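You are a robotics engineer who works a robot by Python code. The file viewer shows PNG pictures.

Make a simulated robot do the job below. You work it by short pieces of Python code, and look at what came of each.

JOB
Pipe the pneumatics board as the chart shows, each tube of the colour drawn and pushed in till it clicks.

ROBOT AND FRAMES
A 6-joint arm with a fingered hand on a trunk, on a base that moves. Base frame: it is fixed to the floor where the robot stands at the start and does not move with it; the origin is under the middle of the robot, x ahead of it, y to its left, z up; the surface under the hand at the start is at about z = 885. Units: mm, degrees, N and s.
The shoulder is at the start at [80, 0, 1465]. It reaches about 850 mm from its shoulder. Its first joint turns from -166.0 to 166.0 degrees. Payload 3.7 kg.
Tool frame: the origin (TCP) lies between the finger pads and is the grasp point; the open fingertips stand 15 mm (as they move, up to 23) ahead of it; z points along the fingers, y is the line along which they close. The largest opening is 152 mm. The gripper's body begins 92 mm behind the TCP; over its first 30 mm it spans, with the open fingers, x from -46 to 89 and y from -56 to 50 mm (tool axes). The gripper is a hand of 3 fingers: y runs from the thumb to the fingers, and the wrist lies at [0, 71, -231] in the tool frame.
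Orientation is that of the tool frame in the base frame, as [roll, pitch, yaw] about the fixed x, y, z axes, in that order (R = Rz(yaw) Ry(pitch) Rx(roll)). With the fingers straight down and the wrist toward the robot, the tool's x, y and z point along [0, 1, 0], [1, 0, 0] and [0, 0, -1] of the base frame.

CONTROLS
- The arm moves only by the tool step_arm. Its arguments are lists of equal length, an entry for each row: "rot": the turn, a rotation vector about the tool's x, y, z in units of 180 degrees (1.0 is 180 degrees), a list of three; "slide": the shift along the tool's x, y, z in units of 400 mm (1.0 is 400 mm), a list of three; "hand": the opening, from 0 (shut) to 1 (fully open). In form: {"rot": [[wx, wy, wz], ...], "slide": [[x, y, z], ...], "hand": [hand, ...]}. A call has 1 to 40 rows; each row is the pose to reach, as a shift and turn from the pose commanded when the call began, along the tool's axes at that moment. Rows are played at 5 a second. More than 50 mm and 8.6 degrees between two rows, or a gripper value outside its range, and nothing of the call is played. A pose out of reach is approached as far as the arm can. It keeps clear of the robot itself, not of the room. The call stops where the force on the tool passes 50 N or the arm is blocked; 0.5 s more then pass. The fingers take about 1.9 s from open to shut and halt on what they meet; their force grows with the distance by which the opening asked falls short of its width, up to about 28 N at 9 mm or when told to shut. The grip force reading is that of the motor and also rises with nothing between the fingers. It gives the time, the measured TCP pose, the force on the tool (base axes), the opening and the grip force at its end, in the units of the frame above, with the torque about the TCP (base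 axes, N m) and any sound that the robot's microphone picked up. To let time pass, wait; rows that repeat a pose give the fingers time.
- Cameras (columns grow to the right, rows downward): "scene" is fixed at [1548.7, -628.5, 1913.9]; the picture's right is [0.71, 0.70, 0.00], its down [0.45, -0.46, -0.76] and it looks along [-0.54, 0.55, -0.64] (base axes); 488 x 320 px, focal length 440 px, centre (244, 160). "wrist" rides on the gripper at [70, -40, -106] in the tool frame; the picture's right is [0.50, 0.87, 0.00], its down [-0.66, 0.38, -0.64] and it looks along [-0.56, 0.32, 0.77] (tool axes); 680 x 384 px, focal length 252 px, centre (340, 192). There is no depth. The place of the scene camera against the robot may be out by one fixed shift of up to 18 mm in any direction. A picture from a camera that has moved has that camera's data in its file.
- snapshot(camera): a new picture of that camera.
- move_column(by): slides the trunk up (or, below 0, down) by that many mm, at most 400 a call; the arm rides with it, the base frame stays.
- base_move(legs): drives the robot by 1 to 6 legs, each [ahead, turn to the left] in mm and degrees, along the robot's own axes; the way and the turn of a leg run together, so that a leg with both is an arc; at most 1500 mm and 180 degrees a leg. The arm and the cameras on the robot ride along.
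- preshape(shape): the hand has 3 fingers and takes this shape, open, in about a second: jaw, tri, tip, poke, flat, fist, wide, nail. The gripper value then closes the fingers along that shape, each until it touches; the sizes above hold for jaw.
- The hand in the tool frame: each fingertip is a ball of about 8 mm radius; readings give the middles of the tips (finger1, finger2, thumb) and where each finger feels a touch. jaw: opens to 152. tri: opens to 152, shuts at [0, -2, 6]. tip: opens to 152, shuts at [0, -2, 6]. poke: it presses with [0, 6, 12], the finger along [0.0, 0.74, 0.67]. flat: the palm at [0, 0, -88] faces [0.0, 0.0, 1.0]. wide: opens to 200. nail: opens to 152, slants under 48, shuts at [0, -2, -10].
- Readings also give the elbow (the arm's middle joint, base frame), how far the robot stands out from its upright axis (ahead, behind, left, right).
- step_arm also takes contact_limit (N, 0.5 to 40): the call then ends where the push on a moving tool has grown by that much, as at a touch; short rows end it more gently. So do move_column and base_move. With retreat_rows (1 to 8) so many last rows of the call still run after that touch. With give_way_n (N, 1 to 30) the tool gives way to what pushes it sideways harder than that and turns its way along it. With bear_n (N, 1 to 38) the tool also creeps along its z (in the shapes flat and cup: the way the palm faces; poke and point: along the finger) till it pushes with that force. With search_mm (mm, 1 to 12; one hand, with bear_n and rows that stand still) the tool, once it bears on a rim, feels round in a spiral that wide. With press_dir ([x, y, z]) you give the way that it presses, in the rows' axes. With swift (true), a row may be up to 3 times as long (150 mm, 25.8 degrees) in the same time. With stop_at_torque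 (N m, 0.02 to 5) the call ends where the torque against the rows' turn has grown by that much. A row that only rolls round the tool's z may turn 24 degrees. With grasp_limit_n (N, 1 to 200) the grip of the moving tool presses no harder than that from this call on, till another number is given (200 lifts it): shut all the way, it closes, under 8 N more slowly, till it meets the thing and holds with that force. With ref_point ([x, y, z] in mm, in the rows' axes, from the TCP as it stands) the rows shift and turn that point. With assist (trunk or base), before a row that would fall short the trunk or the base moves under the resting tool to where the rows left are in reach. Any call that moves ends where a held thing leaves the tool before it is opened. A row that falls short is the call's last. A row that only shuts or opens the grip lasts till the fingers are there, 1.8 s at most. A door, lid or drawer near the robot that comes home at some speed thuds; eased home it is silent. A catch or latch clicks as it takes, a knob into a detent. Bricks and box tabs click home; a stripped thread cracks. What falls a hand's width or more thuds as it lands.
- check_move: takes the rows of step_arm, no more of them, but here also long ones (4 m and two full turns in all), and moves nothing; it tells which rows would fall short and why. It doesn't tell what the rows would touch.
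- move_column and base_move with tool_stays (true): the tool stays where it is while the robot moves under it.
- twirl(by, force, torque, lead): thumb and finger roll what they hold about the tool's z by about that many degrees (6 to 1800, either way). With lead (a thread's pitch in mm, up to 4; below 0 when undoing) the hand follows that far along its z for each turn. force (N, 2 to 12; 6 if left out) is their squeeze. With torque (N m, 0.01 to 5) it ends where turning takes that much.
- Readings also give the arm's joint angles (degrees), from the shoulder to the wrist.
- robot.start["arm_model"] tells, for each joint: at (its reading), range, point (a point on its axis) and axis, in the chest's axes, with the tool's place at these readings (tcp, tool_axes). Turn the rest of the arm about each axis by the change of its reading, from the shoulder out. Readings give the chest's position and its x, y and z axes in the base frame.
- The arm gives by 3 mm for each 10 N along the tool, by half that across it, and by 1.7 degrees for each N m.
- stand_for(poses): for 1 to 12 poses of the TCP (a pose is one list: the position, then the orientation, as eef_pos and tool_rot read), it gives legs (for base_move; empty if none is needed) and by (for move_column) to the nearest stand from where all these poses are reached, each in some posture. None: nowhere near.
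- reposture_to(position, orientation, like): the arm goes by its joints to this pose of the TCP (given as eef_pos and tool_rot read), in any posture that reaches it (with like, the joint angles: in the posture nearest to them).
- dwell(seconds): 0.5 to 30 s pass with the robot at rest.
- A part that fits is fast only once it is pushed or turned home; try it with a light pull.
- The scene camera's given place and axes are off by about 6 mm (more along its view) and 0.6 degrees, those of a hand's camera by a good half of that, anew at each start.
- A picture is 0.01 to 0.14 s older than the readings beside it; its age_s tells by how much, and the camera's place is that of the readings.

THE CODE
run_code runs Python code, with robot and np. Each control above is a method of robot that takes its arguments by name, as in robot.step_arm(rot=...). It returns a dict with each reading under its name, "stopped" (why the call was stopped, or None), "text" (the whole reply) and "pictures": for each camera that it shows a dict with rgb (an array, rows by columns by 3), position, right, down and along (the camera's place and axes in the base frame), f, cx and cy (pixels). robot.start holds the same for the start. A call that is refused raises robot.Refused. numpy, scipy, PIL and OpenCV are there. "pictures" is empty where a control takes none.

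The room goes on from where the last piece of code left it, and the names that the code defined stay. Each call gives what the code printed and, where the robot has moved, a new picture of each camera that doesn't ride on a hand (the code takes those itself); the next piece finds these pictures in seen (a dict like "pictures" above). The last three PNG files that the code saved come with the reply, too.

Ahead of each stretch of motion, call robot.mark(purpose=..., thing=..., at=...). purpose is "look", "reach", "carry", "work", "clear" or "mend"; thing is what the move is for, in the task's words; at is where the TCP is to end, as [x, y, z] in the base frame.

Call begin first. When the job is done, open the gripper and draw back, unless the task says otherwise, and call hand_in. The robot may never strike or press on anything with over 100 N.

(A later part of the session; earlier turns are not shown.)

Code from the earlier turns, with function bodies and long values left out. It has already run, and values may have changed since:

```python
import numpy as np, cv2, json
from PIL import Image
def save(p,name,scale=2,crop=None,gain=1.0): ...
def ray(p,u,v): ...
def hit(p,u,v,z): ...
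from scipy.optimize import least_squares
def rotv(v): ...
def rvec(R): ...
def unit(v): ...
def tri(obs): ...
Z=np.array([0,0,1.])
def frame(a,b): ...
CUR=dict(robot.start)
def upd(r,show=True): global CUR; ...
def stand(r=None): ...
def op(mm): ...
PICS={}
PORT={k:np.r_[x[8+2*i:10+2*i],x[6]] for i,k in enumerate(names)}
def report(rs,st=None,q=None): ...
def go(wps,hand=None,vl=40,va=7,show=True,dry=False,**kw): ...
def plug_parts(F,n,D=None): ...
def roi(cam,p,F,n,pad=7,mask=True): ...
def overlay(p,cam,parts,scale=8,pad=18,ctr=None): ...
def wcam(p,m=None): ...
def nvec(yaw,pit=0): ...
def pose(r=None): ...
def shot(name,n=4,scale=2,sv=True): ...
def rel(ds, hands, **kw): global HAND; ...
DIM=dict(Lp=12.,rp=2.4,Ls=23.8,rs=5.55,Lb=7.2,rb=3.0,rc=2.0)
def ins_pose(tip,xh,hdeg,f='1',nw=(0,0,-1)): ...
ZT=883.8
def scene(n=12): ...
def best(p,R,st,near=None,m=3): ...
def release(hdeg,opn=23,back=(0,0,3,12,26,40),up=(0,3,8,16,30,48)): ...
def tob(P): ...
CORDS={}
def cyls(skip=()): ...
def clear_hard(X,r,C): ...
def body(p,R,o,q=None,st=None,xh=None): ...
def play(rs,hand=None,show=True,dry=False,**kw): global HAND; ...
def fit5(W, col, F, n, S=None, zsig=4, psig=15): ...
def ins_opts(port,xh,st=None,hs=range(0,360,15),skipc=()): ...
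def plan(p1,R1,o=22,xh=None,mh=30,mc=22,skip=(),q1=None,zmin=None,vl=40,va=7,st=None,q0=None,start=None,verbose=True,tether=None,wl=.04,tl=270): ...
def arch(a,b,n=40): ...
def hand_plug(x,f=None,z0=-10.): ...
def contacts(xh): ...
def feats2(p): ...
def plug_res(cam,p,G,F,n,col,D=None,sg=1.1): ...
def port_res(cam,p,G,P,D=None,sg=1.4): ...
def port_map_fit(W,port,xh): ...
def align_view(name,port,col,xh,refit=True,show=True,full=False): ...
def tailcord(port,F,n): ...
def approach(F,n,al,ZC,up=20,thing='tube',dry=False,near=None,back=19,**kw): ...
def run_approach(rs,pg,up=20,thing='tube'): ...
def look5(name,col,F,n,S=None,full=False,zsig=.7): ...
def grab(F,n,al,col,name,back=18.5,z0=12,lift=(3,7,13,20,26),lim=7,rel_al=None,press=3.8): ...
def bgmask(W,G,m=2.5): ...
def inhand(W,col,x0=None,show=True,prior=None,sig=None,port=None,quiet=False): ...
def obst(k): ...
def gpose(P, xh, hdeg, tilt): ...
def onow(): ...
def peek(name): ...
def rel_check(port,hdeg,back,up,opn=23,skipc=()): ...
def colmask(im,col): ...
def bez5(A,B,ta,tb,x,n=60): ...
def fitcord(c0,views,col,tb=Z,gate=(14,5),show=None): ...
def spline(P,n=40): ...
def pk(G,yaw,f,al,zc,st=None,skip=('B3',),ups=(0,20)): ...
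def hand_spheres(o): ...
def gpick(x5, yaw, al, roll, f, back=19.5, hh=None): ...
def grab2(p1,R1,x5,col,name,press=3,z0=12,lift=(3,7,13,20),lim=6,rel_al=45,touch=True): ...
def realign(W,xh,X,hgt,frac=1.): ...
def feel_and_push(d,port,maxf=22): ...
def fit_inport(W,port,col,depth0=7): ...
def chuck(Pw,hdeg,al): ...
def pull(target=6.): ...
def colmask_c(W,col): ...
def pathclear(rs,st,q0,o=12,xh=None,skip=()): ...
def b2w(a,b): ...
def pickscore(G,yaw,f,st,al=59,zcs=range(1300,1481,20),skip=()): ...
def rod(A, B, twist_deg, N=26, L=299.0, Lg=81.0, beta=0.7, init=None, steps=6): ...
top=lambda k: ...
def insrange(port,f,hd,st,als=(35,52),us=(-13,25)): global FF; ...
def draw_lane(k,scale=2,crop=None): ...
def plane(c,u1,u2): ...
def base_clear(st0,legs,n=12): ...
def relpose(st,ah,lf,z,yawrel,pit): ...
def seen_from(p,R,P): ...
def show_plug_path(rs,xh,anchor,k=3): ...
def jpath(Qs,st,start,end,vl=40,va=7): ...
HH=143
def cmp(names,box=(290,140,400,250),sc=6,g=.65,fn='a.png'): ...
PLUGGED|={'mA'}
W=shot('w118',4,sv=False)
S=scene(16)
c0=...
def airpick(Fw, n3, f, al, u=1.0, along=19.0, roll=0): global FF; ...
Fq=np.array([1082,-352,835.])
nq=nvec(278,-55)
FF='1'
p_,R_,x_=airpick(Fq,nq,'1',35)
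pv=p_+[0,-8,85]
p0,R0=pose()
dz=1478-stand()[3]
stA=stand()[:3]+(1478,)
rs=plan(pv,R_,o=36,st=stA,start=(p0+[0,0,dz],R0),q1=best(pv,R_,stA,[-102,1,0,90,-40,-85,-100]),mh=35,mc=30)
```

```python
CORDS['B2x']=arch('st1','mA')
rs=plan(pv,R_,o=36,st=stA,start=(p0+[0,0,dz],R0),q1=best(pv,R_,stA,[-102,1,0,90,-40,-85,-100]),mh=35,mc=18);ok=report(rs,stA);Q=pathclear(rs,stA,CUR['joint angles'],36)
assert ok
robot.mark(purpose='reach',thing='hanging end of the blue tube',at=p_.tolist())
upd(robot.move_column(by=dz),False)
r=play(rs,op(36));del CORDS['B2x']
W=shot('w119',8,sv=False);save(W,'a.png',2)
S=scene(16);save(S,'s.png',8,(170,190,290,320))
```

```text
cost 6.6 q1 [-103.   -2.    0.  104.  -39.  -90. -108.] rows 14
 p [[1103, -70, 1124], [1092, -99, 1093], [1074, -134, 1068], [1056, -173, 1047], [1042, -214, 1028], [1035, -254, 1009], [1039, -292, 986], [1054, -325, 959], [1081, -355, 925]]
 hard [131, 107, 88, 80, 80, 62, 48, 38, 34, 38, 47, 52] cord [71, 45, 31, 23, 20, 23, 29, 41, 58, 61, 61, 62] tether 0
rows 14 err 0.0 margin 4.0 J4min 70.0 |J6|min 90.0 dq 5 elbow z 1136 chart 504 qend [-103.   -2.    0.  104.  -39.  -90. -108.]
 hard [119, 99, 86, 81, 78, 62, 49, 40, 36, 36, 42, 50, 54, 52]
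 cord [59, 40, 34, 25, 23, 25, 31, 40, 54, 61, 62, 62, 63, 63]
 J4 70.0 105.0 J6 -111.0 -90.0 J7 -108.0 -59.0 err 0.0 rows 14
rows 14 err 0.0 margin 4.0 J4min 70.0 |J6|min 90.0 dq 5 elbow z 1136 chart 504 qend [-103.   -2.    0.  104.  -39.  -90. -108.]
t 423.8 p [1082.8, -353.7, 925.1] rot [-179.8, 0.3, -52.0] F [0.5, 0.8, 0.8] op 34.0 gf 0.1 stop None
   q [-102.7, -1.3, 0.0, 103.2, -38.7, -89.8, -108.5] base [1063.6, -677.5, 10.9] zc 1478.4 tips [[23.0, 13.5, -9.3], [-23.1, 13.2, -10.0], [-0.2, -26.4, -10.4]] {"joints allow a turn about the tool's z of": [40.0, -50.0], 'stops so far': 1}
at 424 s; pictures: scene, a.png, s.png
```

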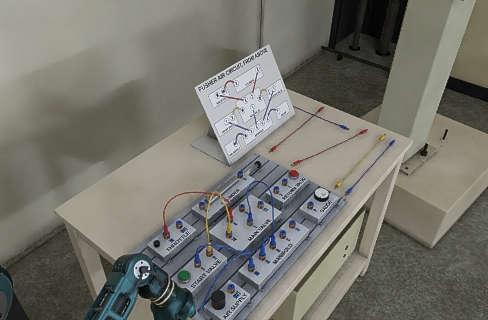

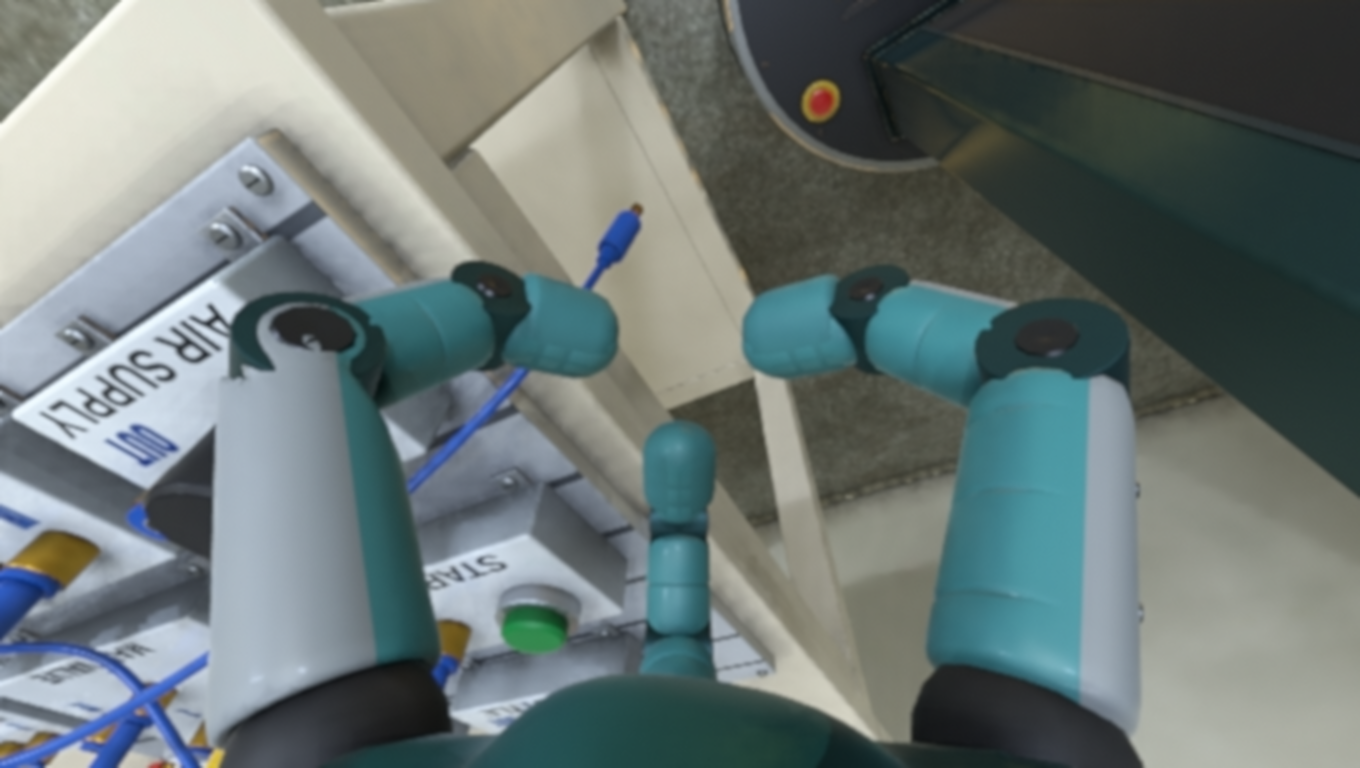

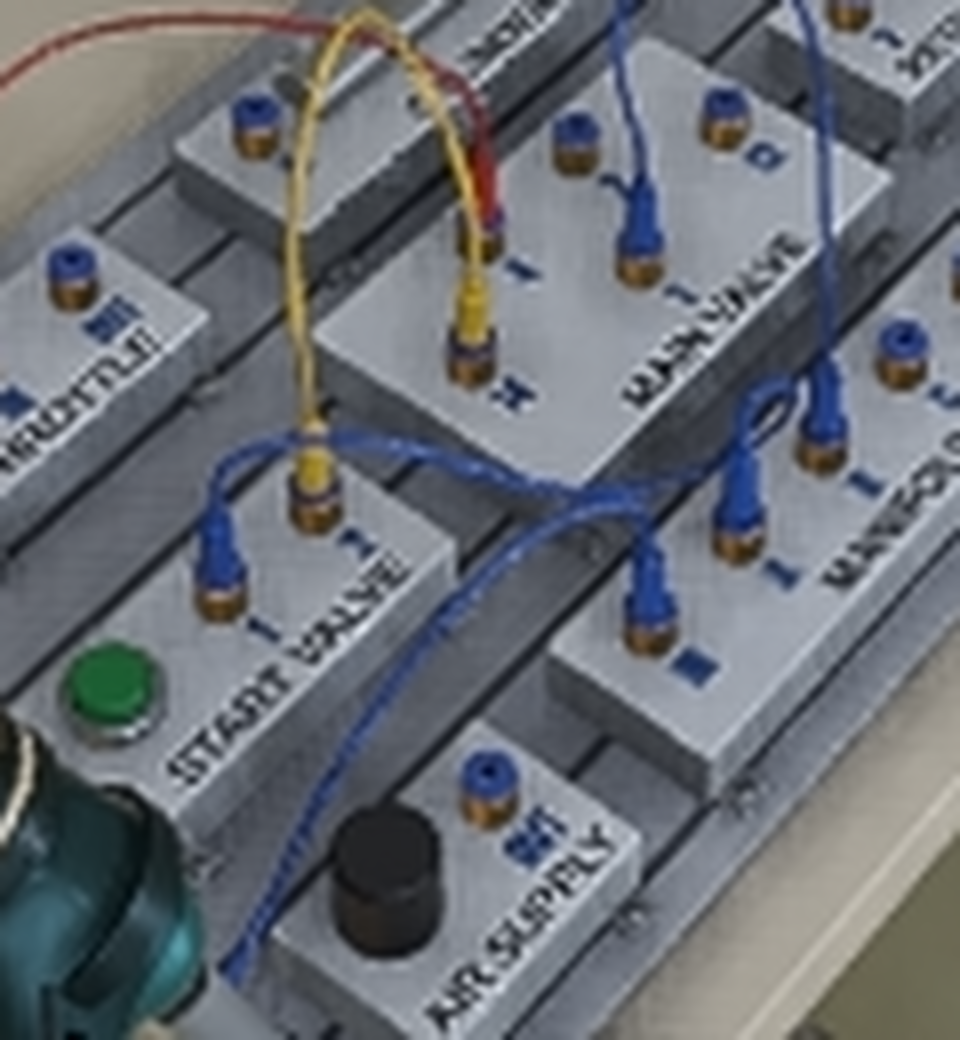

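```python
c=wcam(W)
o,dr=ray(c,630/2,219/2);o2,dr2=ray(c,604/2,265/2)
best_=None
for dep in (190,205,220,235):
    F0=o+dr*dep/(dr@c['along']);
    # rear end 31 mm from the face, on its ray (nearer solution)
    b=dr2@(F0-o2);disc=b*b-((F0-o2)@(F0-o2)-31**2);Pr=o2+dr2*(b-np.sqrt(max(disc,0)));n0=unit(F0-Pr)
    x=fit5(W,'blue',F0,n0,None,zsig=30,psig=30);print(dep,F0.round(),n0.round(2),x.round(1),tob(x[:3]).round())
x5=x;Image.fromarray(overlay(W,c,plug_parts(x5[:3],nvec(*x5[3:])))).save('a.png')
print([ (hit(c,u/2,v/2,ZT).round().tolist(),tob(hit(c,u/2,v/2,ZT)).round().tolist()) for u,v in ((470,250),(345,100),(560,345))])
```

```text
190 [1097. -340.  847.] [ 0.04 -0.24 -0.97] [1081.2 -328.7  802.3  -70.1  -62.6] [  74. -348.]
205 [1092. -337.  832.] [ 0.08 -0.29 -0.95] [1081.2 -328.7  802.2  -70.1  -62.5] [  74. -348.]
220 [1087. -333.  818.] [ 0.12 -0.34 -0.93] [1081.2 -328.7  802.2  -70.1  -62.5] [  74. -348.]
235 [1082. -329.  803.] [ 0.16 -0.4  -0.9 ] [1081.2 -328.7  802.2  -70.1  -62.5] [  74. -348.]
[([1118.0, -298.0, 884.0], [114.0, -321.0]), ([1165.0, -294.0, 884.0], [161.0, -321.0]), ([1076.0, -306.0, 884.0], [71.0, -325.0])]
at 424 s; pictures: a.png
```

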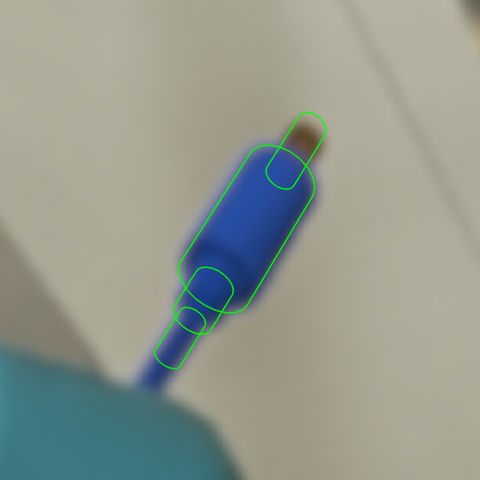

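```python
W1=W;Fq=np.array([1086,-332,815.]);nq=nvec(290,-68)
for al in (46,52):
  for roll in (-15,0,15):
    p_,R_,x_=airpick(Fq,nq,'1',al,roll=roll);q=best(p_,R_,stand());q2=best(p_-R_[:,2]*45,R_,stand())
    if q is None or q2 is None: print(al,roll,None);continue
    X_,r_=body(p_,R_,30,q,stand());B_=np.c_[tob(X_),X_[:,2]];dd=np.hypot(np.maximum(-320-B_[:,1],0),np.maximum(np.maximum(854-B_[:,2],B_[:,2]-884),0))-r_
    print(al,roll,p_.round(),R_[:,2].round(2),q.round(),q2.round(),dd.min().round(),dd.argmin())
```

```text
46 -15 [1083. -327.  820.] [-0.31  0.3  -0.9 ] [ -85.  -11.    0.   82.  -25.  -22. -118.] [ -82.  -16.    0.   96.  -13.  -29. -133.] -11.0 6
46 0 [1084. -327.  820.] [-0.14  0.38 -0.91] [-99. -10.   0.  81. -59. -41. -75.] [-99. -16.   0.  95. -51. -46. -86.] -8.0 5
46 15 [1085. -326.  820.] [ 0.04  0.42 -0.9 ] [-111.   -5.    0.   74.  -66.  -63.  -59.] [-114.  -11.    0.   89.  -62.  -70.  -67.] 5.0 3
52 -15 [1083. -326.  820.] [-0.35  0.38 -0.86] [ -83.  -12.    0.   80.  -29.  -12. -112.] [ -78.  -18.    0.   94.   -6.  -19. -137.] -11.0 5
52 0 [1084. -325.  820.] [-0.17  0.47 -0.87] [-99. -12.   0.  79. -70. -37. -61.] [-99. -18.   0.  93. -61. -40. -73.] -3.0 5
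52 15 [1085. -325.  820.] [ 0.03  0.52 -0.86] [-112.   -7.    0.   72.  -73.  -62.  -49.] [-116.  -13.    0.   87.  -68.  -68.  -56.] 6.0 2
at 424 s; pictures: none, as the robot has not moved
```

```python
p_,R_,x_=airpick(Fq,nq,'1',49,roll=12)
pv2=p_-R_[:,2]*45+[0,-4,0]
rs=go([(pv2+[0,-8,12],R_),(pv2,R_)],dry=True)
for p,R in rs:
    X_,r_=body(p,R,36);B_=np.c_[tob(X_),X_[:,2]];print((np.hypot(np.maximum(-320-B_[:,1],0),np.maximum(np.maximum(854-B_[:,2],B_[:,2]-896),0))-r_).min().round(),end=' ')
r=play(rs,contact_limit=8)
W=shot('w120',8,sv=False);save(W,'a.png',2)
```

```text
rows 6 err 0.0 margin 28.0 J4min 90.0 |J6|min 65.0 dq 13 elbow z 1136 chart 607 qend [-113.  -14.    0.   90.  -64.  -65.  -64.]
46.0 44.0 40.0 37.0 35.0 28.0 rows 6 err 0.0 margin 28.0 J4min 90.0 |J6|min 65.0 dq 13 elbow z 1136 chart 607 qend [-113.  -14.    0.   90.  -64.  -65.  -64.]
t 427.1 p [1084.4, -346.5, 860.4] rot [-161.7, 20.8, -46.7] F [-0.7, 0.1, 0.5] op 34.0 gf 0.1 stop None
   q [-112.7, -13.0, 0.0, 89.9, -63.3, -64.4, -64.9] base [1063.6, -677.5, 10.9] zc 1478.4 tips [[23.0, 13.5, -9.3], [-23.1, 13.2, -10.0], [-0.2, -26.4, -10.4]] {"joints allow a turn about the tool's z of": [280.0, -60.0], 'stops so far': 1}
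at 427 s; pictures: scene, a.png
```

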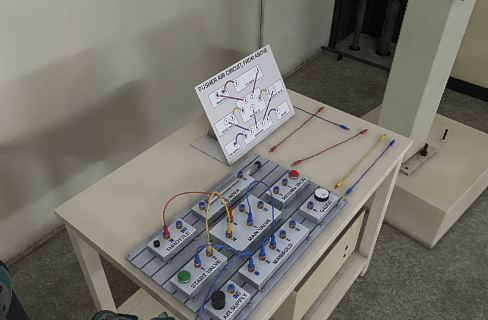

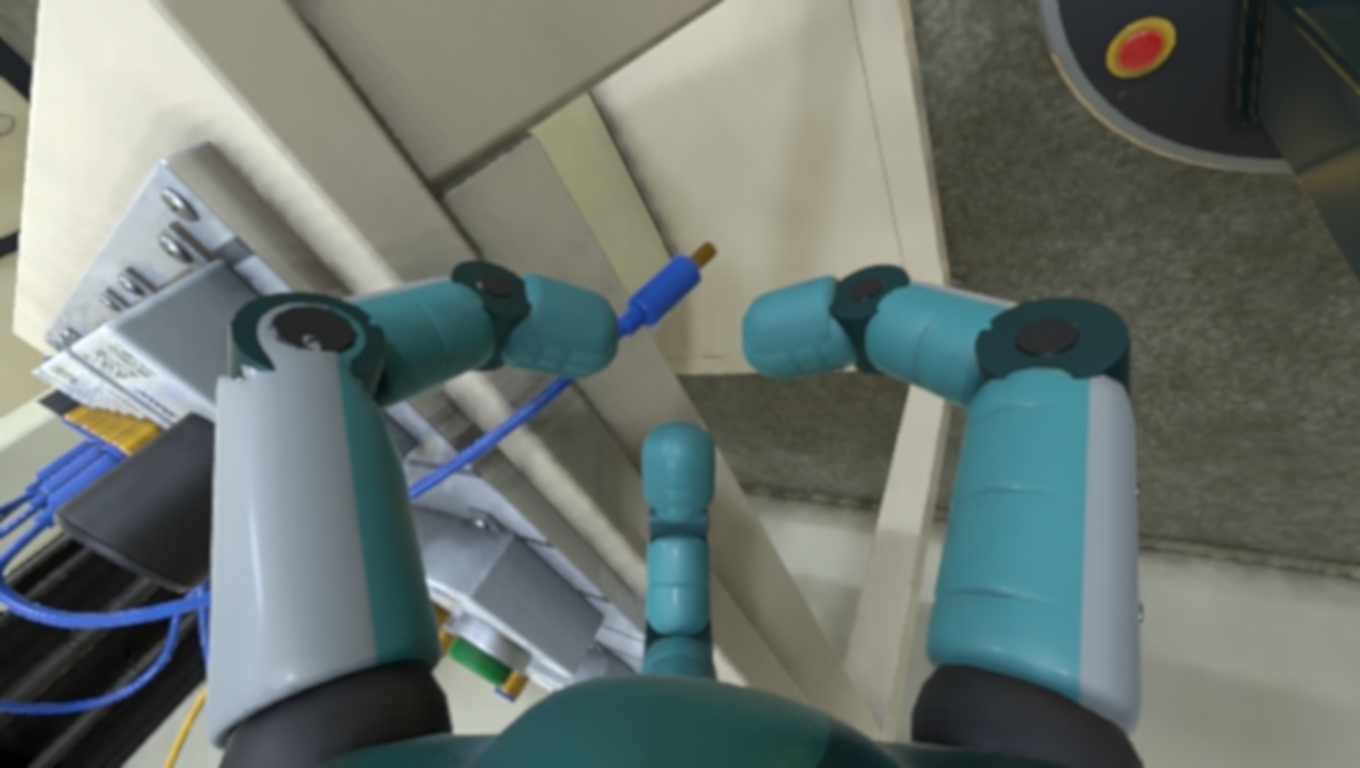

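```python
def fitN(Ws,col,F,n):
    x=np.r_[F,np.degrees(np.arctan2(n[1],n[0])),np.degrees(np.arcsin(n[2]))];cams=[wcam(w) if 'tp' in w else w for w in Ws]
    for sg,pad in ((3,10),(1.55,6)):
        Gs=[roi(c,w,x[:3],nvec(x[3],x[4]),pad if 'tp' in w else 3) for c,w in zip(cams,Ws)]
        x=least_squares(lambda x:np.concatenate([plug_res(c,w,G,x[:3],nvec(x[3],x[4]),col,sg=sg if 'tp' in w else .6) for c,w,G in zip(cams,Ws,Gs)]),x,x_scale=[1,1,1,3,3]).x
    Image.fromarray(np.hstack([overlay(w,c,plug_parts(x[:3],nvec(x[3],x[4]))) for c,w in zip(cams,Ws)])).save('a.png');return x
c1,c2=wcam(W1),wcam(W)
Tp,e=tri([(c1,638/2,209/2),(c2,711/2,247/2)]);Rr,e2=tri([(c1,604/2,263/2),(c2,625/2,325/2)]);print(Tp.round(1),e,Rr.round(1),e2,np.linalg.norm(Tp-Rr))
n0=unit(Tp-Rr);x5=fitN([W1,W],'blue',Tp-n0*12,n0);print(x5.round(1),tob(x5[:3]).round())
print(fit5(W,'blue',x5[:3],nvec(*x5[3:]),None,zsig=30,psig=30).round(1))
```

```text
[1086.4 -334.7  804.6] [array([-0.8, -0.8]), array([0.9, 1.2])] [1084.3 -321.8  844.8] [array([-1.1, -0.9]), array([1.1, 1.4])] 42.29426766796291
[1086.6 -331.   816.6  -77.6  -72. ] [  79. -351.]
[1086.2 -330.1  816.   -84.5  -75.3]
at 427 s; pictures: a.png
```

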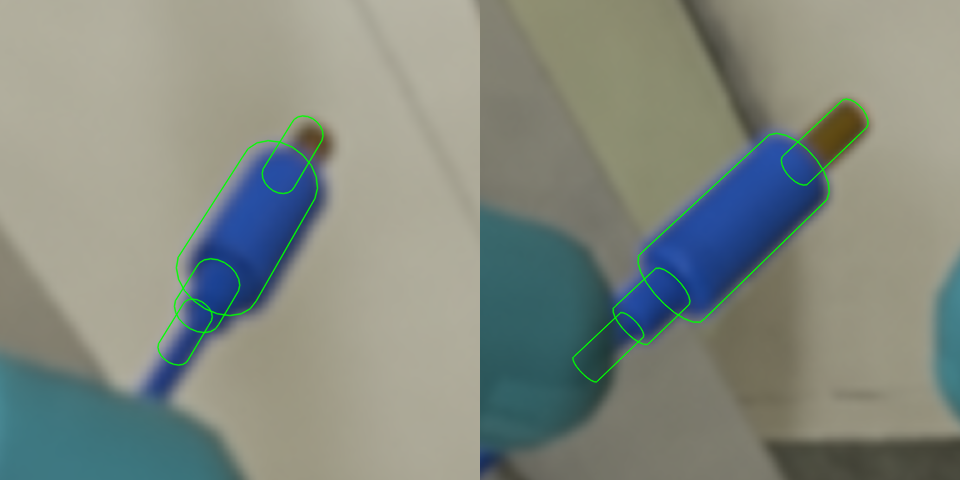

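```python
Fq=np.array([1086.4,-330.6,816.3]);nq=nvec(-80,-73)
p_,R_,x_=airpick(Fq,nq,'1',48,u=1.,along=19,roll=3);print(p_.round(1),R_[:,2].round(2))
rs=go([(p_-R_[:,2]*22,R_),(p_,R_)],dry=True,vl=10)
for p,R in rs:
    X_,r_=body(p,R,26);B_=np.c_[tob(X_),X_[:,2]];print((np.hypot(np.maximum(-321-B_[:,1],0),np.maximum(np.maximum(854-B_[:,2],B_[:,2]-884),0))-r_).min().round(),end=' ')
r=play(rs,op(26),contact_limit=5)
W=shot('w121',8,sv=False);xq=inhand(W,'blue',x_);contacts(xq)
x5b=fit5(W,'blue',Fq,nq,None,zsig=1,psig=3);print(x5b.round(1))
```

```text
[1085.6 -325.   822. ] [-0.05  0.51 -0.86]
rows 7 err 0.0 margin 52.0 J4min 76.0 |J6|min 56.0 dq 4 elbow z 1136 chart 597 qend [-108.   -9.    0.   76.  -70.  -56.  -50.]
23.0 20.0 16.0 12.0 8.0 6.0 5.0 rows 7 err 0.0 margin 52.0 J4min 76.0 |J6|min 56.0 dq 4 elbow z 1136 chart 597 qend [-108.   -9.    0.   76.  -70.  -56.  -50.]
t 429.4 p [1086.5, -324.7, 825.3] rot [-162.2, 26.0, -48.1] F [0.0, -0.6, -0.1] op 25.9 gf 0.1 stop None
   q [-108.5, -8.7, 0.0, 76.0, -70.1, -55.6, -50.9] base [1063.6, -677.5, 10.9] zc 1478.4 tips [[18.9, 10.6, -9.9], [-17.9, 10.7, -9.6], [-0.1, -21.2, -10.1]] {"joints allow a turn about the tool's z of": [280.0, -50.0], 'stops so far': 1}
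in hand [-0.4  0.9 19.8 48.   1.2] tip [14.8  8.8 10.6]
 tips(along,lat,up) [[1.5, -0.3, 18.2], [-21.5, 18.7, -3.3], [-23.0, -17.8, -3.3]] touch []
[1087.  -331.7  817.1  -88.9  -75.5]
at 429 s; pictures: scene, a.png
```

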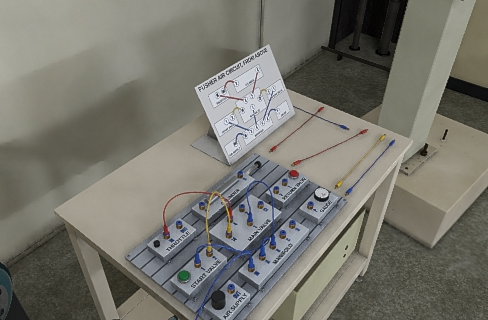

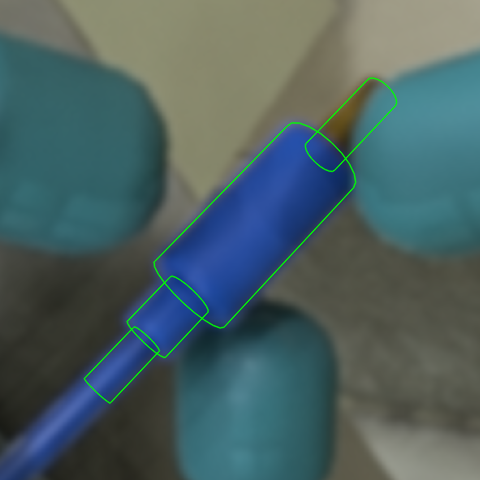

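```python
dn=nq*1.
r=rel([dn,dn,dn],[0,0,0],grasp_limit_n=6)
robot.mark(purpose='carry',thing='blue tube end to air supply port OUT',at=(PORT['aOUT']+[0,0,8]).tolist())
r=rel([[0,-3,4],[0,-7,12],[0,-10,24]],[0]*3,grasp_limit_n=13)
W=shot('w122',8,sv=False);xh=inhand(W,'blue',xq);contacts(xh)
```

```text
t 430.4 p [1086.0, -324.9, 823.9] rot [-162.2, 26.0, -48.1] F [0.4, 0.1, 0.8] op 11.6 gf 6.1 stop None
   q [-108.5, -8.6, 0.0, 75.6, -70.3, -55.6, -50.6] base [1063.6, -677.5, 10.9] zc 1478.4 tips [[11.9, 7.5, -10.4], [-11.9, 7.3, -9.5], [0.1, -15.0, -8.9]] {'mean force': [0.37, 0.08, 0.07], 'touch': [[6.3, 2.1, -2.7], [-9.1, 0.1, -8.1], [-3.0, -9.1, -10.1]], "joints allow a turn about the tool's z of": [280.0, -50.0], 'stops so far': 1}
t 431.7 p [1086.4, -334.9, 846.1] rot [-162.2, 26.0, -48.1] F [0.0, 0.2, -0.3] op 9.5 gf 8.7 stop None
   q [-110.0, -12.1, 0.0, 84.5, -66.8, -58.8, -55.9] base [1063.6, -677.5, 10.9] zc 1478.4 tips [[8.6, 4.9, -11.9], [-10.8, 5.5, -10.6], [0.3, -14.2, -10.3]] {'touch': [[4.5, 1.3, -5.3], [-8.0, 2.5, -10.4], [-2.4, -8.6, -9.7]], "joints allow a turn about the tool's z of": [280.0, -60.0], 'stops so far': 1}
in hand [-1.   1.3 19.3 27.9 -0.9] tip [ 8.4  3.1 17. ]
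 tips(along,lat,up) [[-13.1, 1.0, 14.5], [-19.8, 11.1, -0.7], [-19.3, -11.5, -1.1]] touch [[-9.7, -0.0, 6.7], [-19.1, 7.1, 0.0], [-18.6, -5.3, -0.9]]
at 432 s; pictures: scene, a.png
```

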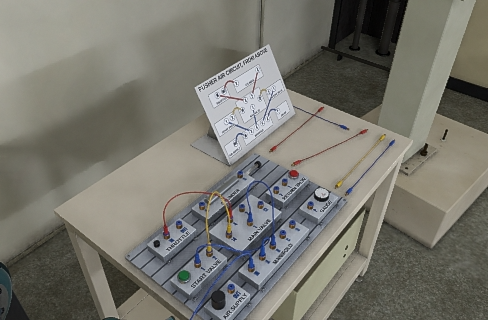

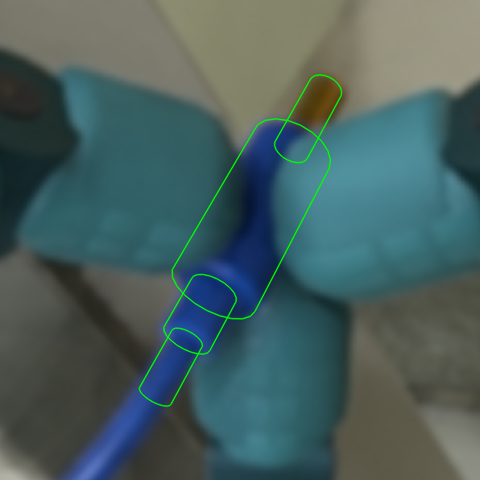

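```python
CORDS['B2']=fitcord(spline([[974,-195,974],[980,-183,995],[1000,-150,985],[1030,-100,955],[1050,-50,960],[1062,-20,985],[1075,-42,992],[1081,-55,974]]),[S,PICS['w118'],PICS['w114'],PICS['w115']],'blue',gate=(10,5),show='b.png');print(CORDS['B2'][::5].round())
for al in (28,40):
    x_=xh.copy();x_[3]=al;print(al);ins_opts('aOUT',x_,hs=(35,40,45,50,55,60),skipc=('B1',))
```

```text
[[ 974. -195.  974.]
 [ 992. -179. 1019.]
 [1029. -144. 1000.]
 [1063. -109.  983.]
 [1086.  -81.  991.]
 [1094.  -63. 1016.]
 [1091.  -56. 1035.]
 [1084.  -55. 1020.]]
28
45 [-103, 32, 0, 50, -54, -103, -42] hard 10.0 1 open 12.0 other 10.0 cord 17.0
50 [-103, 29, 0, 56, -56, -101, -47] hard 10.0 11 open 10.0 other 12.0 cord 16.0
55 [-103, 26, 0, 61, -57, -98, -52] hard 7.0 11 open 7.0 other 14.0 cord 15.0
60 [-103, 23, 0, 66, -57, -94, -56] hard 3.0 11 open 4.0 other 16.0 cord 16.0
40
40 [-107, 38, 0, 30, -58, -103, -21] hard 7.0 2 open 10.0 other 7.0 cord 16.0
45 [-107, 32, 0, 42, -62, -102, -29] hard 7.0 11 open 9.0 other 9.0 cord 15.0
50 [-107, 28, 0, 50, -64, -100, -35] hard 6.0 11 open 8.0 other 11.0 cord 16.0
55 [-107, 24, 0, 57, -66, -96, -39] hard 5.0 11 open 6.0 other 13.0 cord 16.0
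60 [-107, 20, 0, 63, -67, -92, -44] hard 3.0 11 open 3.0 other 15.0 cord 17.0
at 432 s; pictures: b.png
```

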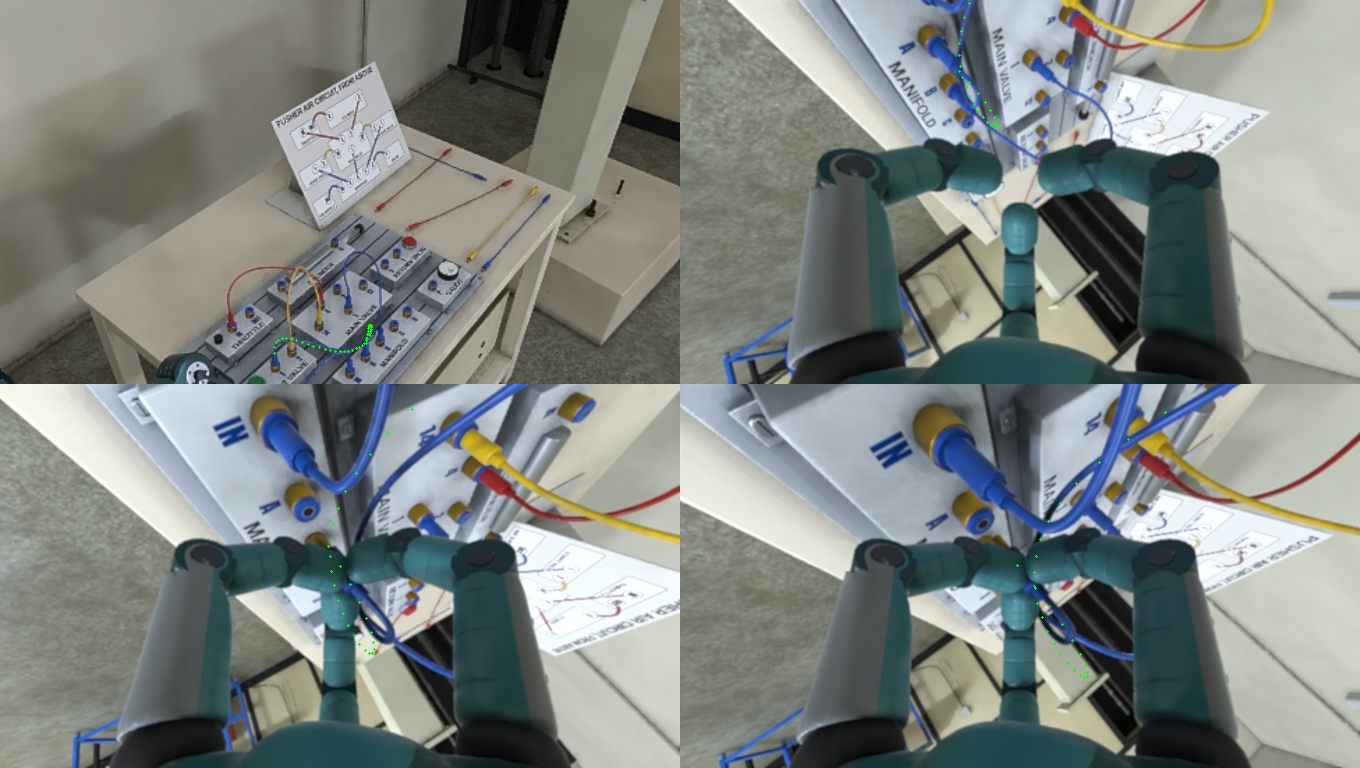

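```python
CORDS['B2']=spline([[974,-195,974],[980,-183,995],[1000,-150,985],[1030,-100,958],[1050,-50,960],[1062,-20,985],[1075,-42,992],[1081,-55,974]])
HH=52;pI,RI=ins_pose(PORT['aOUT']+[0,0,22],xh,HH);p0,R0=pose()
Rm=rotv(rvec(RI@R0.T)*.45)@R0;Rm2=rotv(rvec(RI@R0.T)*.8)@R0
wB=[(p0+[-3,-8,70],R0),(np.array([1078,-300,985.]),Rm),(np.array([1080,-225,1010.]),Rm2),(pI+[0,0,10],RI),(pI,RI)]
rs=go(wB,dry=True);Q=pathclear(rs,stand(),CUR['joint angles'],12,xh,skip=('B1',));show_plug_path(rs,xh,'mIN',2)
```

```text
rows 11 err 0.0 margin 10.0 J4min 68.0 |J6|min 61.0 dq 12 elbow z 1135 chart 495 qend [-103.   26.    0.   68.  -58. -104.  -56.]
 hard [23, 39, 48, 60, 54, 42, 26, 27, 28, 26, 18]
 cord [160, 155, 149, 136, 120, 105, 89, 78, 74, 71, 65]
 J4 68.0 109.0 J6 -105.0 -61.0 J7 -74.0 -56.0 err 0.0 rows 11
  rear [1085, -341, 889] nose yaw 66 pitch -86 dist 252
  rear [1082, -343, 957] nose yaw 64 pitch -86 dist 240
  rear [1079, -314, 999] nose yaw 58 pitch -87 dist 212
  rear [1079, -265, 1026] nose yaw 51 pitch -89 dist 170
  rear [1087, -201, 1030] nose yaw 45 pitch -90 dist 112
  rear [1094, -186, 1008] nose yaw 66 pitch -90 dist 89
  rear [1094, -186, 1008] nose yaw 66 pitch -90 dist 89
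at 432 s; pictures: none, as the robot has not moved
```

```python
import inspect
print(pose(), stand())
print(len(rs), HH, xh, FF)
```

```text
(array([1085.38728176, -336.19253202,  846.82197278]), array([[ 0.60049059, -0.79800921, -0.05091509],
       [-0.66810952, -0.53569038,  0.51639663],
       [-0.439364  , -0.27607446, -0.85483459]])) (1063.6, -677.5, 10.9, 1478.4)
11 52 [-0.9690465   1.34360077 19.28481611 27.9045393  -0.9252212 ] 1
at 432 s; pictures: none, as the robot has not moved
```

```python
r=play(rs,grasp_limit_n=20)
W,xh,X,d=align_view('aOUT_a','aOUT','blue',xh,full=True)
```

```text
rows 11 err 0.0 margin 10.0 J4min 68.0 |J6|min 61.0 dq 12 elbow z 1135 chart 495 qend [-103.   26.    0.   68.  -58. -104.  -56.]
t 434.9 p [1093.8, -183.6, 983.4] rot [-166.1, 24.5, -97.4] F [0.0, 0.6, 0.2] op 9.3 gf 19.8 stop None
   q [-103.3, 27.5, 0.0, 65.7, -57.3, -104.0, -55.3] base [1063.6, -677.5, 10.9] zc 1478.8 tips [[6.9, 4.0, -12.6], [-10.8, 5.5, -10.6], [0.2, -12.2, -11.7]] {'touch': [[2.6, 0.5, -5.8], [-8.9, 1.1, -7.7], [-2.8, -9.0, -9.5]], "joints allow a turn about the tool's z of": [30.0, -110.0], 'stops so far': 1}
in hand [-0.2  1.4 19.6 22.4 -1.8] tip [ 6.1  2.1 18.6]
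 tips(along,lat,up) [[-16.3, 0.4, 13.4], [-20.3, 10.4, -0.8], [-20.4, -10.5, 0.2]] touch [[-12.1, -0.4, 5.8], [-17.7, 5.7, -2.4], [-18.9, -6.1, -1.5]]
 port [1093.1 -186.2  942.2] 0.16 map [1093.7 -185.9  942.6] tip-port [ 1.6  3.7 20.9] n [ 0.07   0.067 -0.995] eef-cam [1.8 0.8 0.8]
at 435 s; pictures: scene, a.png
```

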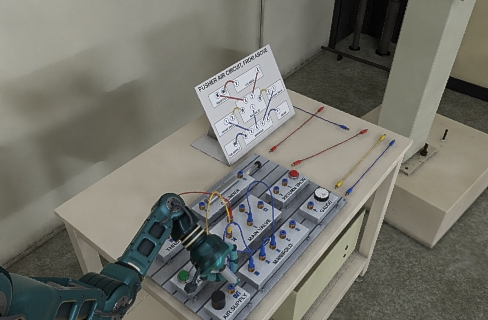

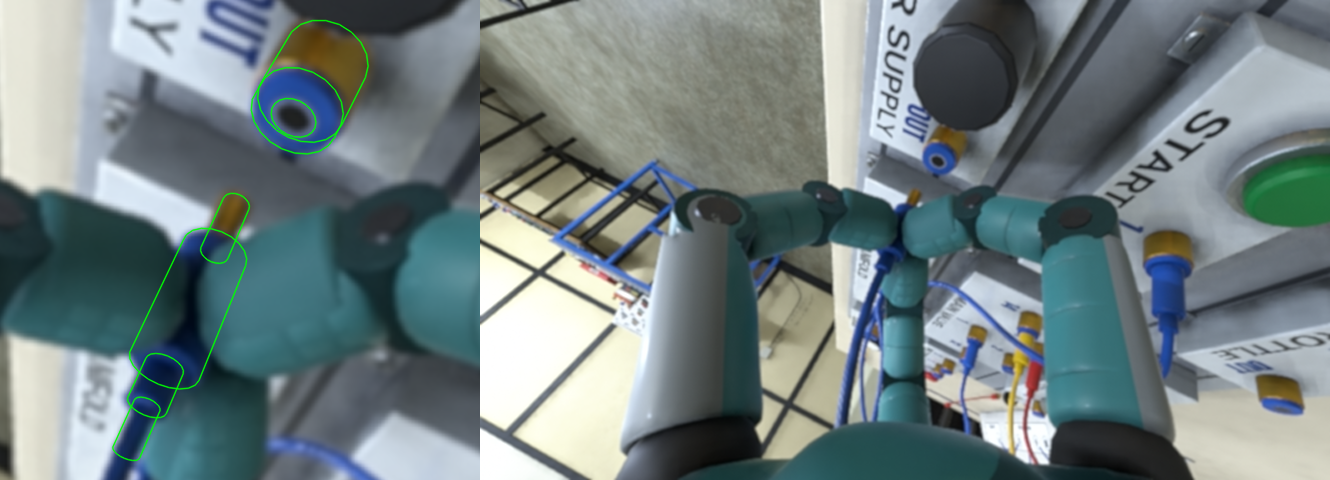

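```python
Fh,nh=hand_plug(xh);p0,R0=W['tp'],W['tR'];nw=R0@nh;ax=np.cross(nw,-Z)
for frac in (0,.5,.8,1):
    ang=np.arcsin(np.linalg.norm(ax))*frac
    R1=rotv(unit(ax)*ang)@R0
    for hg in (6,-14):
        p1=X+Z*hg-R1@(Fh+nh*DIM['Lp']);q=best(p1,R1,stand())
        XX,r_=body(p1,R1,10,q,stand());c=clear_hard(XX,r_,cyls(skip=('aOUT',)))
        print(frac,hg,round(c.min(),1),c.argmin(),XX[c.argmin()].round(),q.round())
```

```text
0 6 10.1 11 [1065. -218.  966.] [-104.   26.    0.   64.  -57. -103.  -53.]
0 -14 8.9 1 [1109. -198.  965.] [-104.   27.    0.   58.  -56. -100.  -48.]
0.5 6 10.3 11 [1066. -217.  968.] [-102.   27.    0.   65.  -55. -103.  -55.]
0.5 -14 9.0 10 [1073. -208.  950.] [-102.   28.    0.   59.  -54. -100.  -51.]
0.8 6 10.5 11 [1067. -217.  969.] [-102.   27.    0.   65.  -53. -103.  -56.]
0.8 -14 9.0 10 [1074. -208.  951.] [-102.   28.    0.   59.  -53. -100.  -52.]
1 6 10.7 11 [1067. -216.  970.] [-101.   28.    0.   65.  -52. -103.  -57.]
1 -14 8.9 11 [1067. -216.  950.] [-101.   28.    0.   59.  -52. -100.  -53.]
at 435 s; pictures: none, as the robot has not moved
```

```python
realign(W,xh,X,6,.8)
W,xh,X2,d=align_view('aOUT_b','aOUT','blue',xh)
print(X,X2)
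```

```text
rows 4 err 0.0 margin 11.0 J4min 65.0 |J6|min 103.0 dq 2 elbow z 1190 chart 491 qend [-102.   27.    0.   65.  -53. -103.  -56.]
t 436.4 p [1092.8, -185.7, 968.7] rot [-169.2, 20.6, -98.5] F [0.2, 0.4, 0.4] op 8.9 gf 19.5 stop None
   q [-101.6, 28.4, 0.0, 63.5, -53.2, -103.1, -56.6] base [1063.6, -677.5, 10.9] zc 1479.8 tips [[8.4, 4.7, -11.0], [-10.8, 5.5, -10.6], [0.2, -12.2, -11.7]] {'touch': [[3.8, 1.1, -4.2], [-7.7, 0.7, -8.0], [-2.6, -7.9, -8.5]], "joints allow a turn about the tool's z of": [30.0, -100.0], 'stops so far': 1}
in hand [-0.3  1.3 19.6 21.2 -1.8] tip [ 5.6  1.7 19. ]
 tips(along,lat,up) [[-14.6, 0.4, 14.5], [-20.4, 10.5, -0.7], [-20.5, -10.4, 0.3]] touch [[-10.3, -0.3, 6.7], [-17.7, 4.9, -1.4], [-17.8, -5.1, -1.1]]
 port [1094.4 -185.6  942.7] 0.39 map [1093.7 -185.9  942.6] tip-port [0.1 0.6 6.3] n [ 0.028  0.022 -0.999] eef-cam [ 0.4  0.5 -0. ]
[1093.12748204 -186.2150306   942.24167688] [1094.35875037 -185.59456786  942.7351417 ]
at 436 s; pictures: scene, a.png
```

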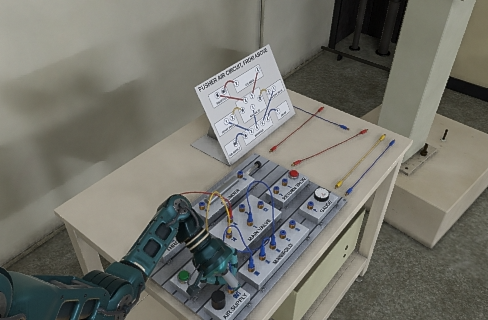

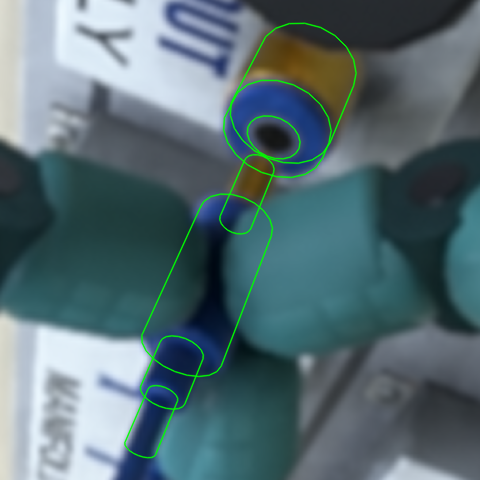

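```python
tip=X2+d; dd=tip-(X+X2)/2; dd[2]=d[2]; print(dd)
ok=feel_and_push(dd,'aOUT')
if ok: print(pull())
```

```text
[0.74607304 0.86571548 6.27985368]
t 438.7 p [1092.3, -186.8, 955.7] rot [-169.0, 20.9, -98.4] F [0.3, 1.0, -0.2] op 9.0 gf 20.3 stop stopped in row 8: the force on the tool changed by as much as was asked; the commanded pose now lies on the row's line, as far along as the tool got
   q [-101.8, 28.6, 0.0, 60.2, -52.8, -101.2, -53.8] base [1063.6, -677.5, 10.9] zc 1479.7 tips [[7.1, 3.4, -12.3], [-10.8, 5.5, -10.6], [0.2, -12.2, -11.7]] {'touch': [[3.3, 1.6, -5.4], [-7.9, 0.7, -8.0], [-1.6, -8.0, -9.0]], "joints allow a turn about the tool's z of": [60.0, -110.0], 'stops so far': 1, 'stopped in row 8': "the force on the tool changed by as much as was asked; the commanded pose now lies on the row's line, as far along as the tool got"}
  depth 7.1
t 440.6 p [1092.5, -186.9, 948.6] rot [-169.2, 21.5, -98.6] F [0.3, 0.3, 11.3] op 10.6 gf 19.8 stop None
   q [-101.8, 28.9, 0.0, 57.6, -52.7, -99.7, -51.6] base [1063.6, -677.5, 10.9] zc 1479.1 tips [[6.6, 3.7, -14.0], [-11.3, 5.8, -11.9], [0.2, -12.2, -11.7]] {'touch': [[1.5, 1.6, -6.6], [-7.9, 0.1, -7.2], [-3.0, -7.5, -8.8]], "joints allow a turn about the tool's z of": [240.0, -110.0], 'heard': 'snap', 'stops so far': 1}
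  depth 14.5 heard snap [0.07, -0.01, 0.04]
t 441.7 p [1092.0, -187.2, 949.3] rot [-169.1, 20.7, -98.5] F [-0.7, 1.8, -1.5] op 9.3 gf 20.2 stop None
   q [-101.7, 28.7, 0.0, 58.7, -52.5, -100.5, -53.0] base [1063.6, -677.5, 10.9] zc 1478.8 tips [[6.6, 3.7, -14.0], [-11.1, 5.6, -9.9], [0.2, -12.2, -11.7]] {'touch': [[2.1, -0.4, -6.9], [-8.4, 0.6, -6.9], [-3.7, -8.0, -9.3]], "joints allow a turn about the tool's z of": [240.0, -110.0], 'stops so far': 1}
t 443.0 p [1092.7, -186.7, 950.2] rot [-169.1, 20.7, -98.5] F [0.4, -0.8, -6.9] op 8.6 gf 19.6 stop None
   q [-101.7, 28.8, 0.0, 58.8, -52.5, -100.6, -53.2] base [1063.6, -677.5, 10.9] zc 1478.8 tips [[7.1, 4.6, -13.2], [-11.1, 5.6, -9.9], [-0.1, -13.6, -10.4]] {'mean force': [-0.89, -0.52, -6.78], 'touch': [[2.2, 1.2, -6.2], [-7.8, 0.8, -8.4], [-3.6, -8.0, -8.5]], "joints allow a turn about the tool's z of": [240.0, -110.0], 'stops so far': 1}
  pull holds 6.78 N
True
at 443 s; pictures: scene
```

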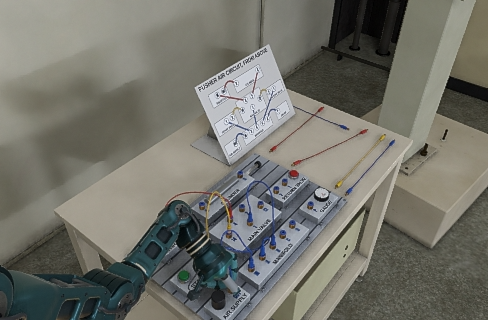

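```python
for bk,up in [((0,0,3,12,26,40),(0,3,8,16,30,48)),((0,0,2,8,18,30),(0,4,12,24,40,60)),((0,0,3,10,22,36,50),(0,4,10,20,36,56,80))]:
    print(rel_check('aOUT',HH,bk,up,opn=22,skipc=('B1',)))
print(CORDS.keys())
```

```text
[(0, 0, 7, 10, 49, 23), (0, 3, 7, 10, 50, 23), (3, 8, 7, 10, 51, 23), (12, 16, 8, 9, 52, 22), (26, 30, 19, 9, 55, 22), (40, 48, 37, 9, 60, 21)]
rows 6 err 0.0 margin 3.0 J4min 60.0 |J6|min 101.0 dq 6 elbow z 1180 chart 488 qend [-106.   24.    0.   78.  -55. -112.  -62.]
7
[(0, 0, 7, 10, 49, 23), (0, 4, 7, 10, 50, 23), (2, 12, 7, 10, 54, 22), (8, 24, 12, 10, 58, 22), (18, 40, 25, 9, 62, 21), (30, 60, 45, 9, 68, 20)]
rows 6 err 0.0 margin 3.0 J4min 60.0 |J6|min 101.0 dq 6 elbow z 1183 chart 488 qend [-105.   25.    0.   79.  -56. -112.  -64.]
7
[(0, 0, 7, 10, 49, 23), (0, 4, 7, 10, 50, 23), (3, 10, 7, 10, 53, 23), (10, 20, 10, 9, 55, 22), (22, 36, 22, 9, 59, 21), (36, 56, 43, 9, 64, 20), (50, 80, 69, 9, 75, 20)]
rows 7 err 11.1 margin 0.0 J4min 60.0 |J6|min 101.0 dq 6 elbow z 1180 chart 488 qend [-107.   24.    0.   85.  -58. -115.  -67.]
7
dict_keys(['Y1', 'R1', 'B3', 'B2', 'B1'])
at 443 s; pictures: none, as the robot has not moved
```

```python
r=release(HH,22,(0,0,2,8,18,30),(0,4,12,24,40,58))
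PLUGGED|={'aOUT'};CORDS['B1']=arch('mIN','aOUT')
W=shot('aOUT_c',8,sv=False);Image.fromarray(cv2.resize(W['rgb'],None,fx=2,fy=2,interpolation=cv2.INTER_CUBIC)).save('a.png')
```

```text
t 444.9 p [1075.1, -213.2, 1009.6] rot [-169.0, 20.7, -98.5] F [-0.7, -0.1, -0.2] op 22.6 gf 0.0 stop None
   q [-105.2, 25.3, 0.0, 77.5, -56.0, -112.3, -63.8] base [1063.6, -677.5, 10.9] zc 1477.9 tips [[16.3, 10.4, -9.5], [-16.8, 10.1, -9.7], [-0.3, -20.1, -9.1]] {"joints allow a turn about the tool's z of": [0.0, -100.0], 'stops so far': 1}
at 445 s; pictures: scene, a.png
```

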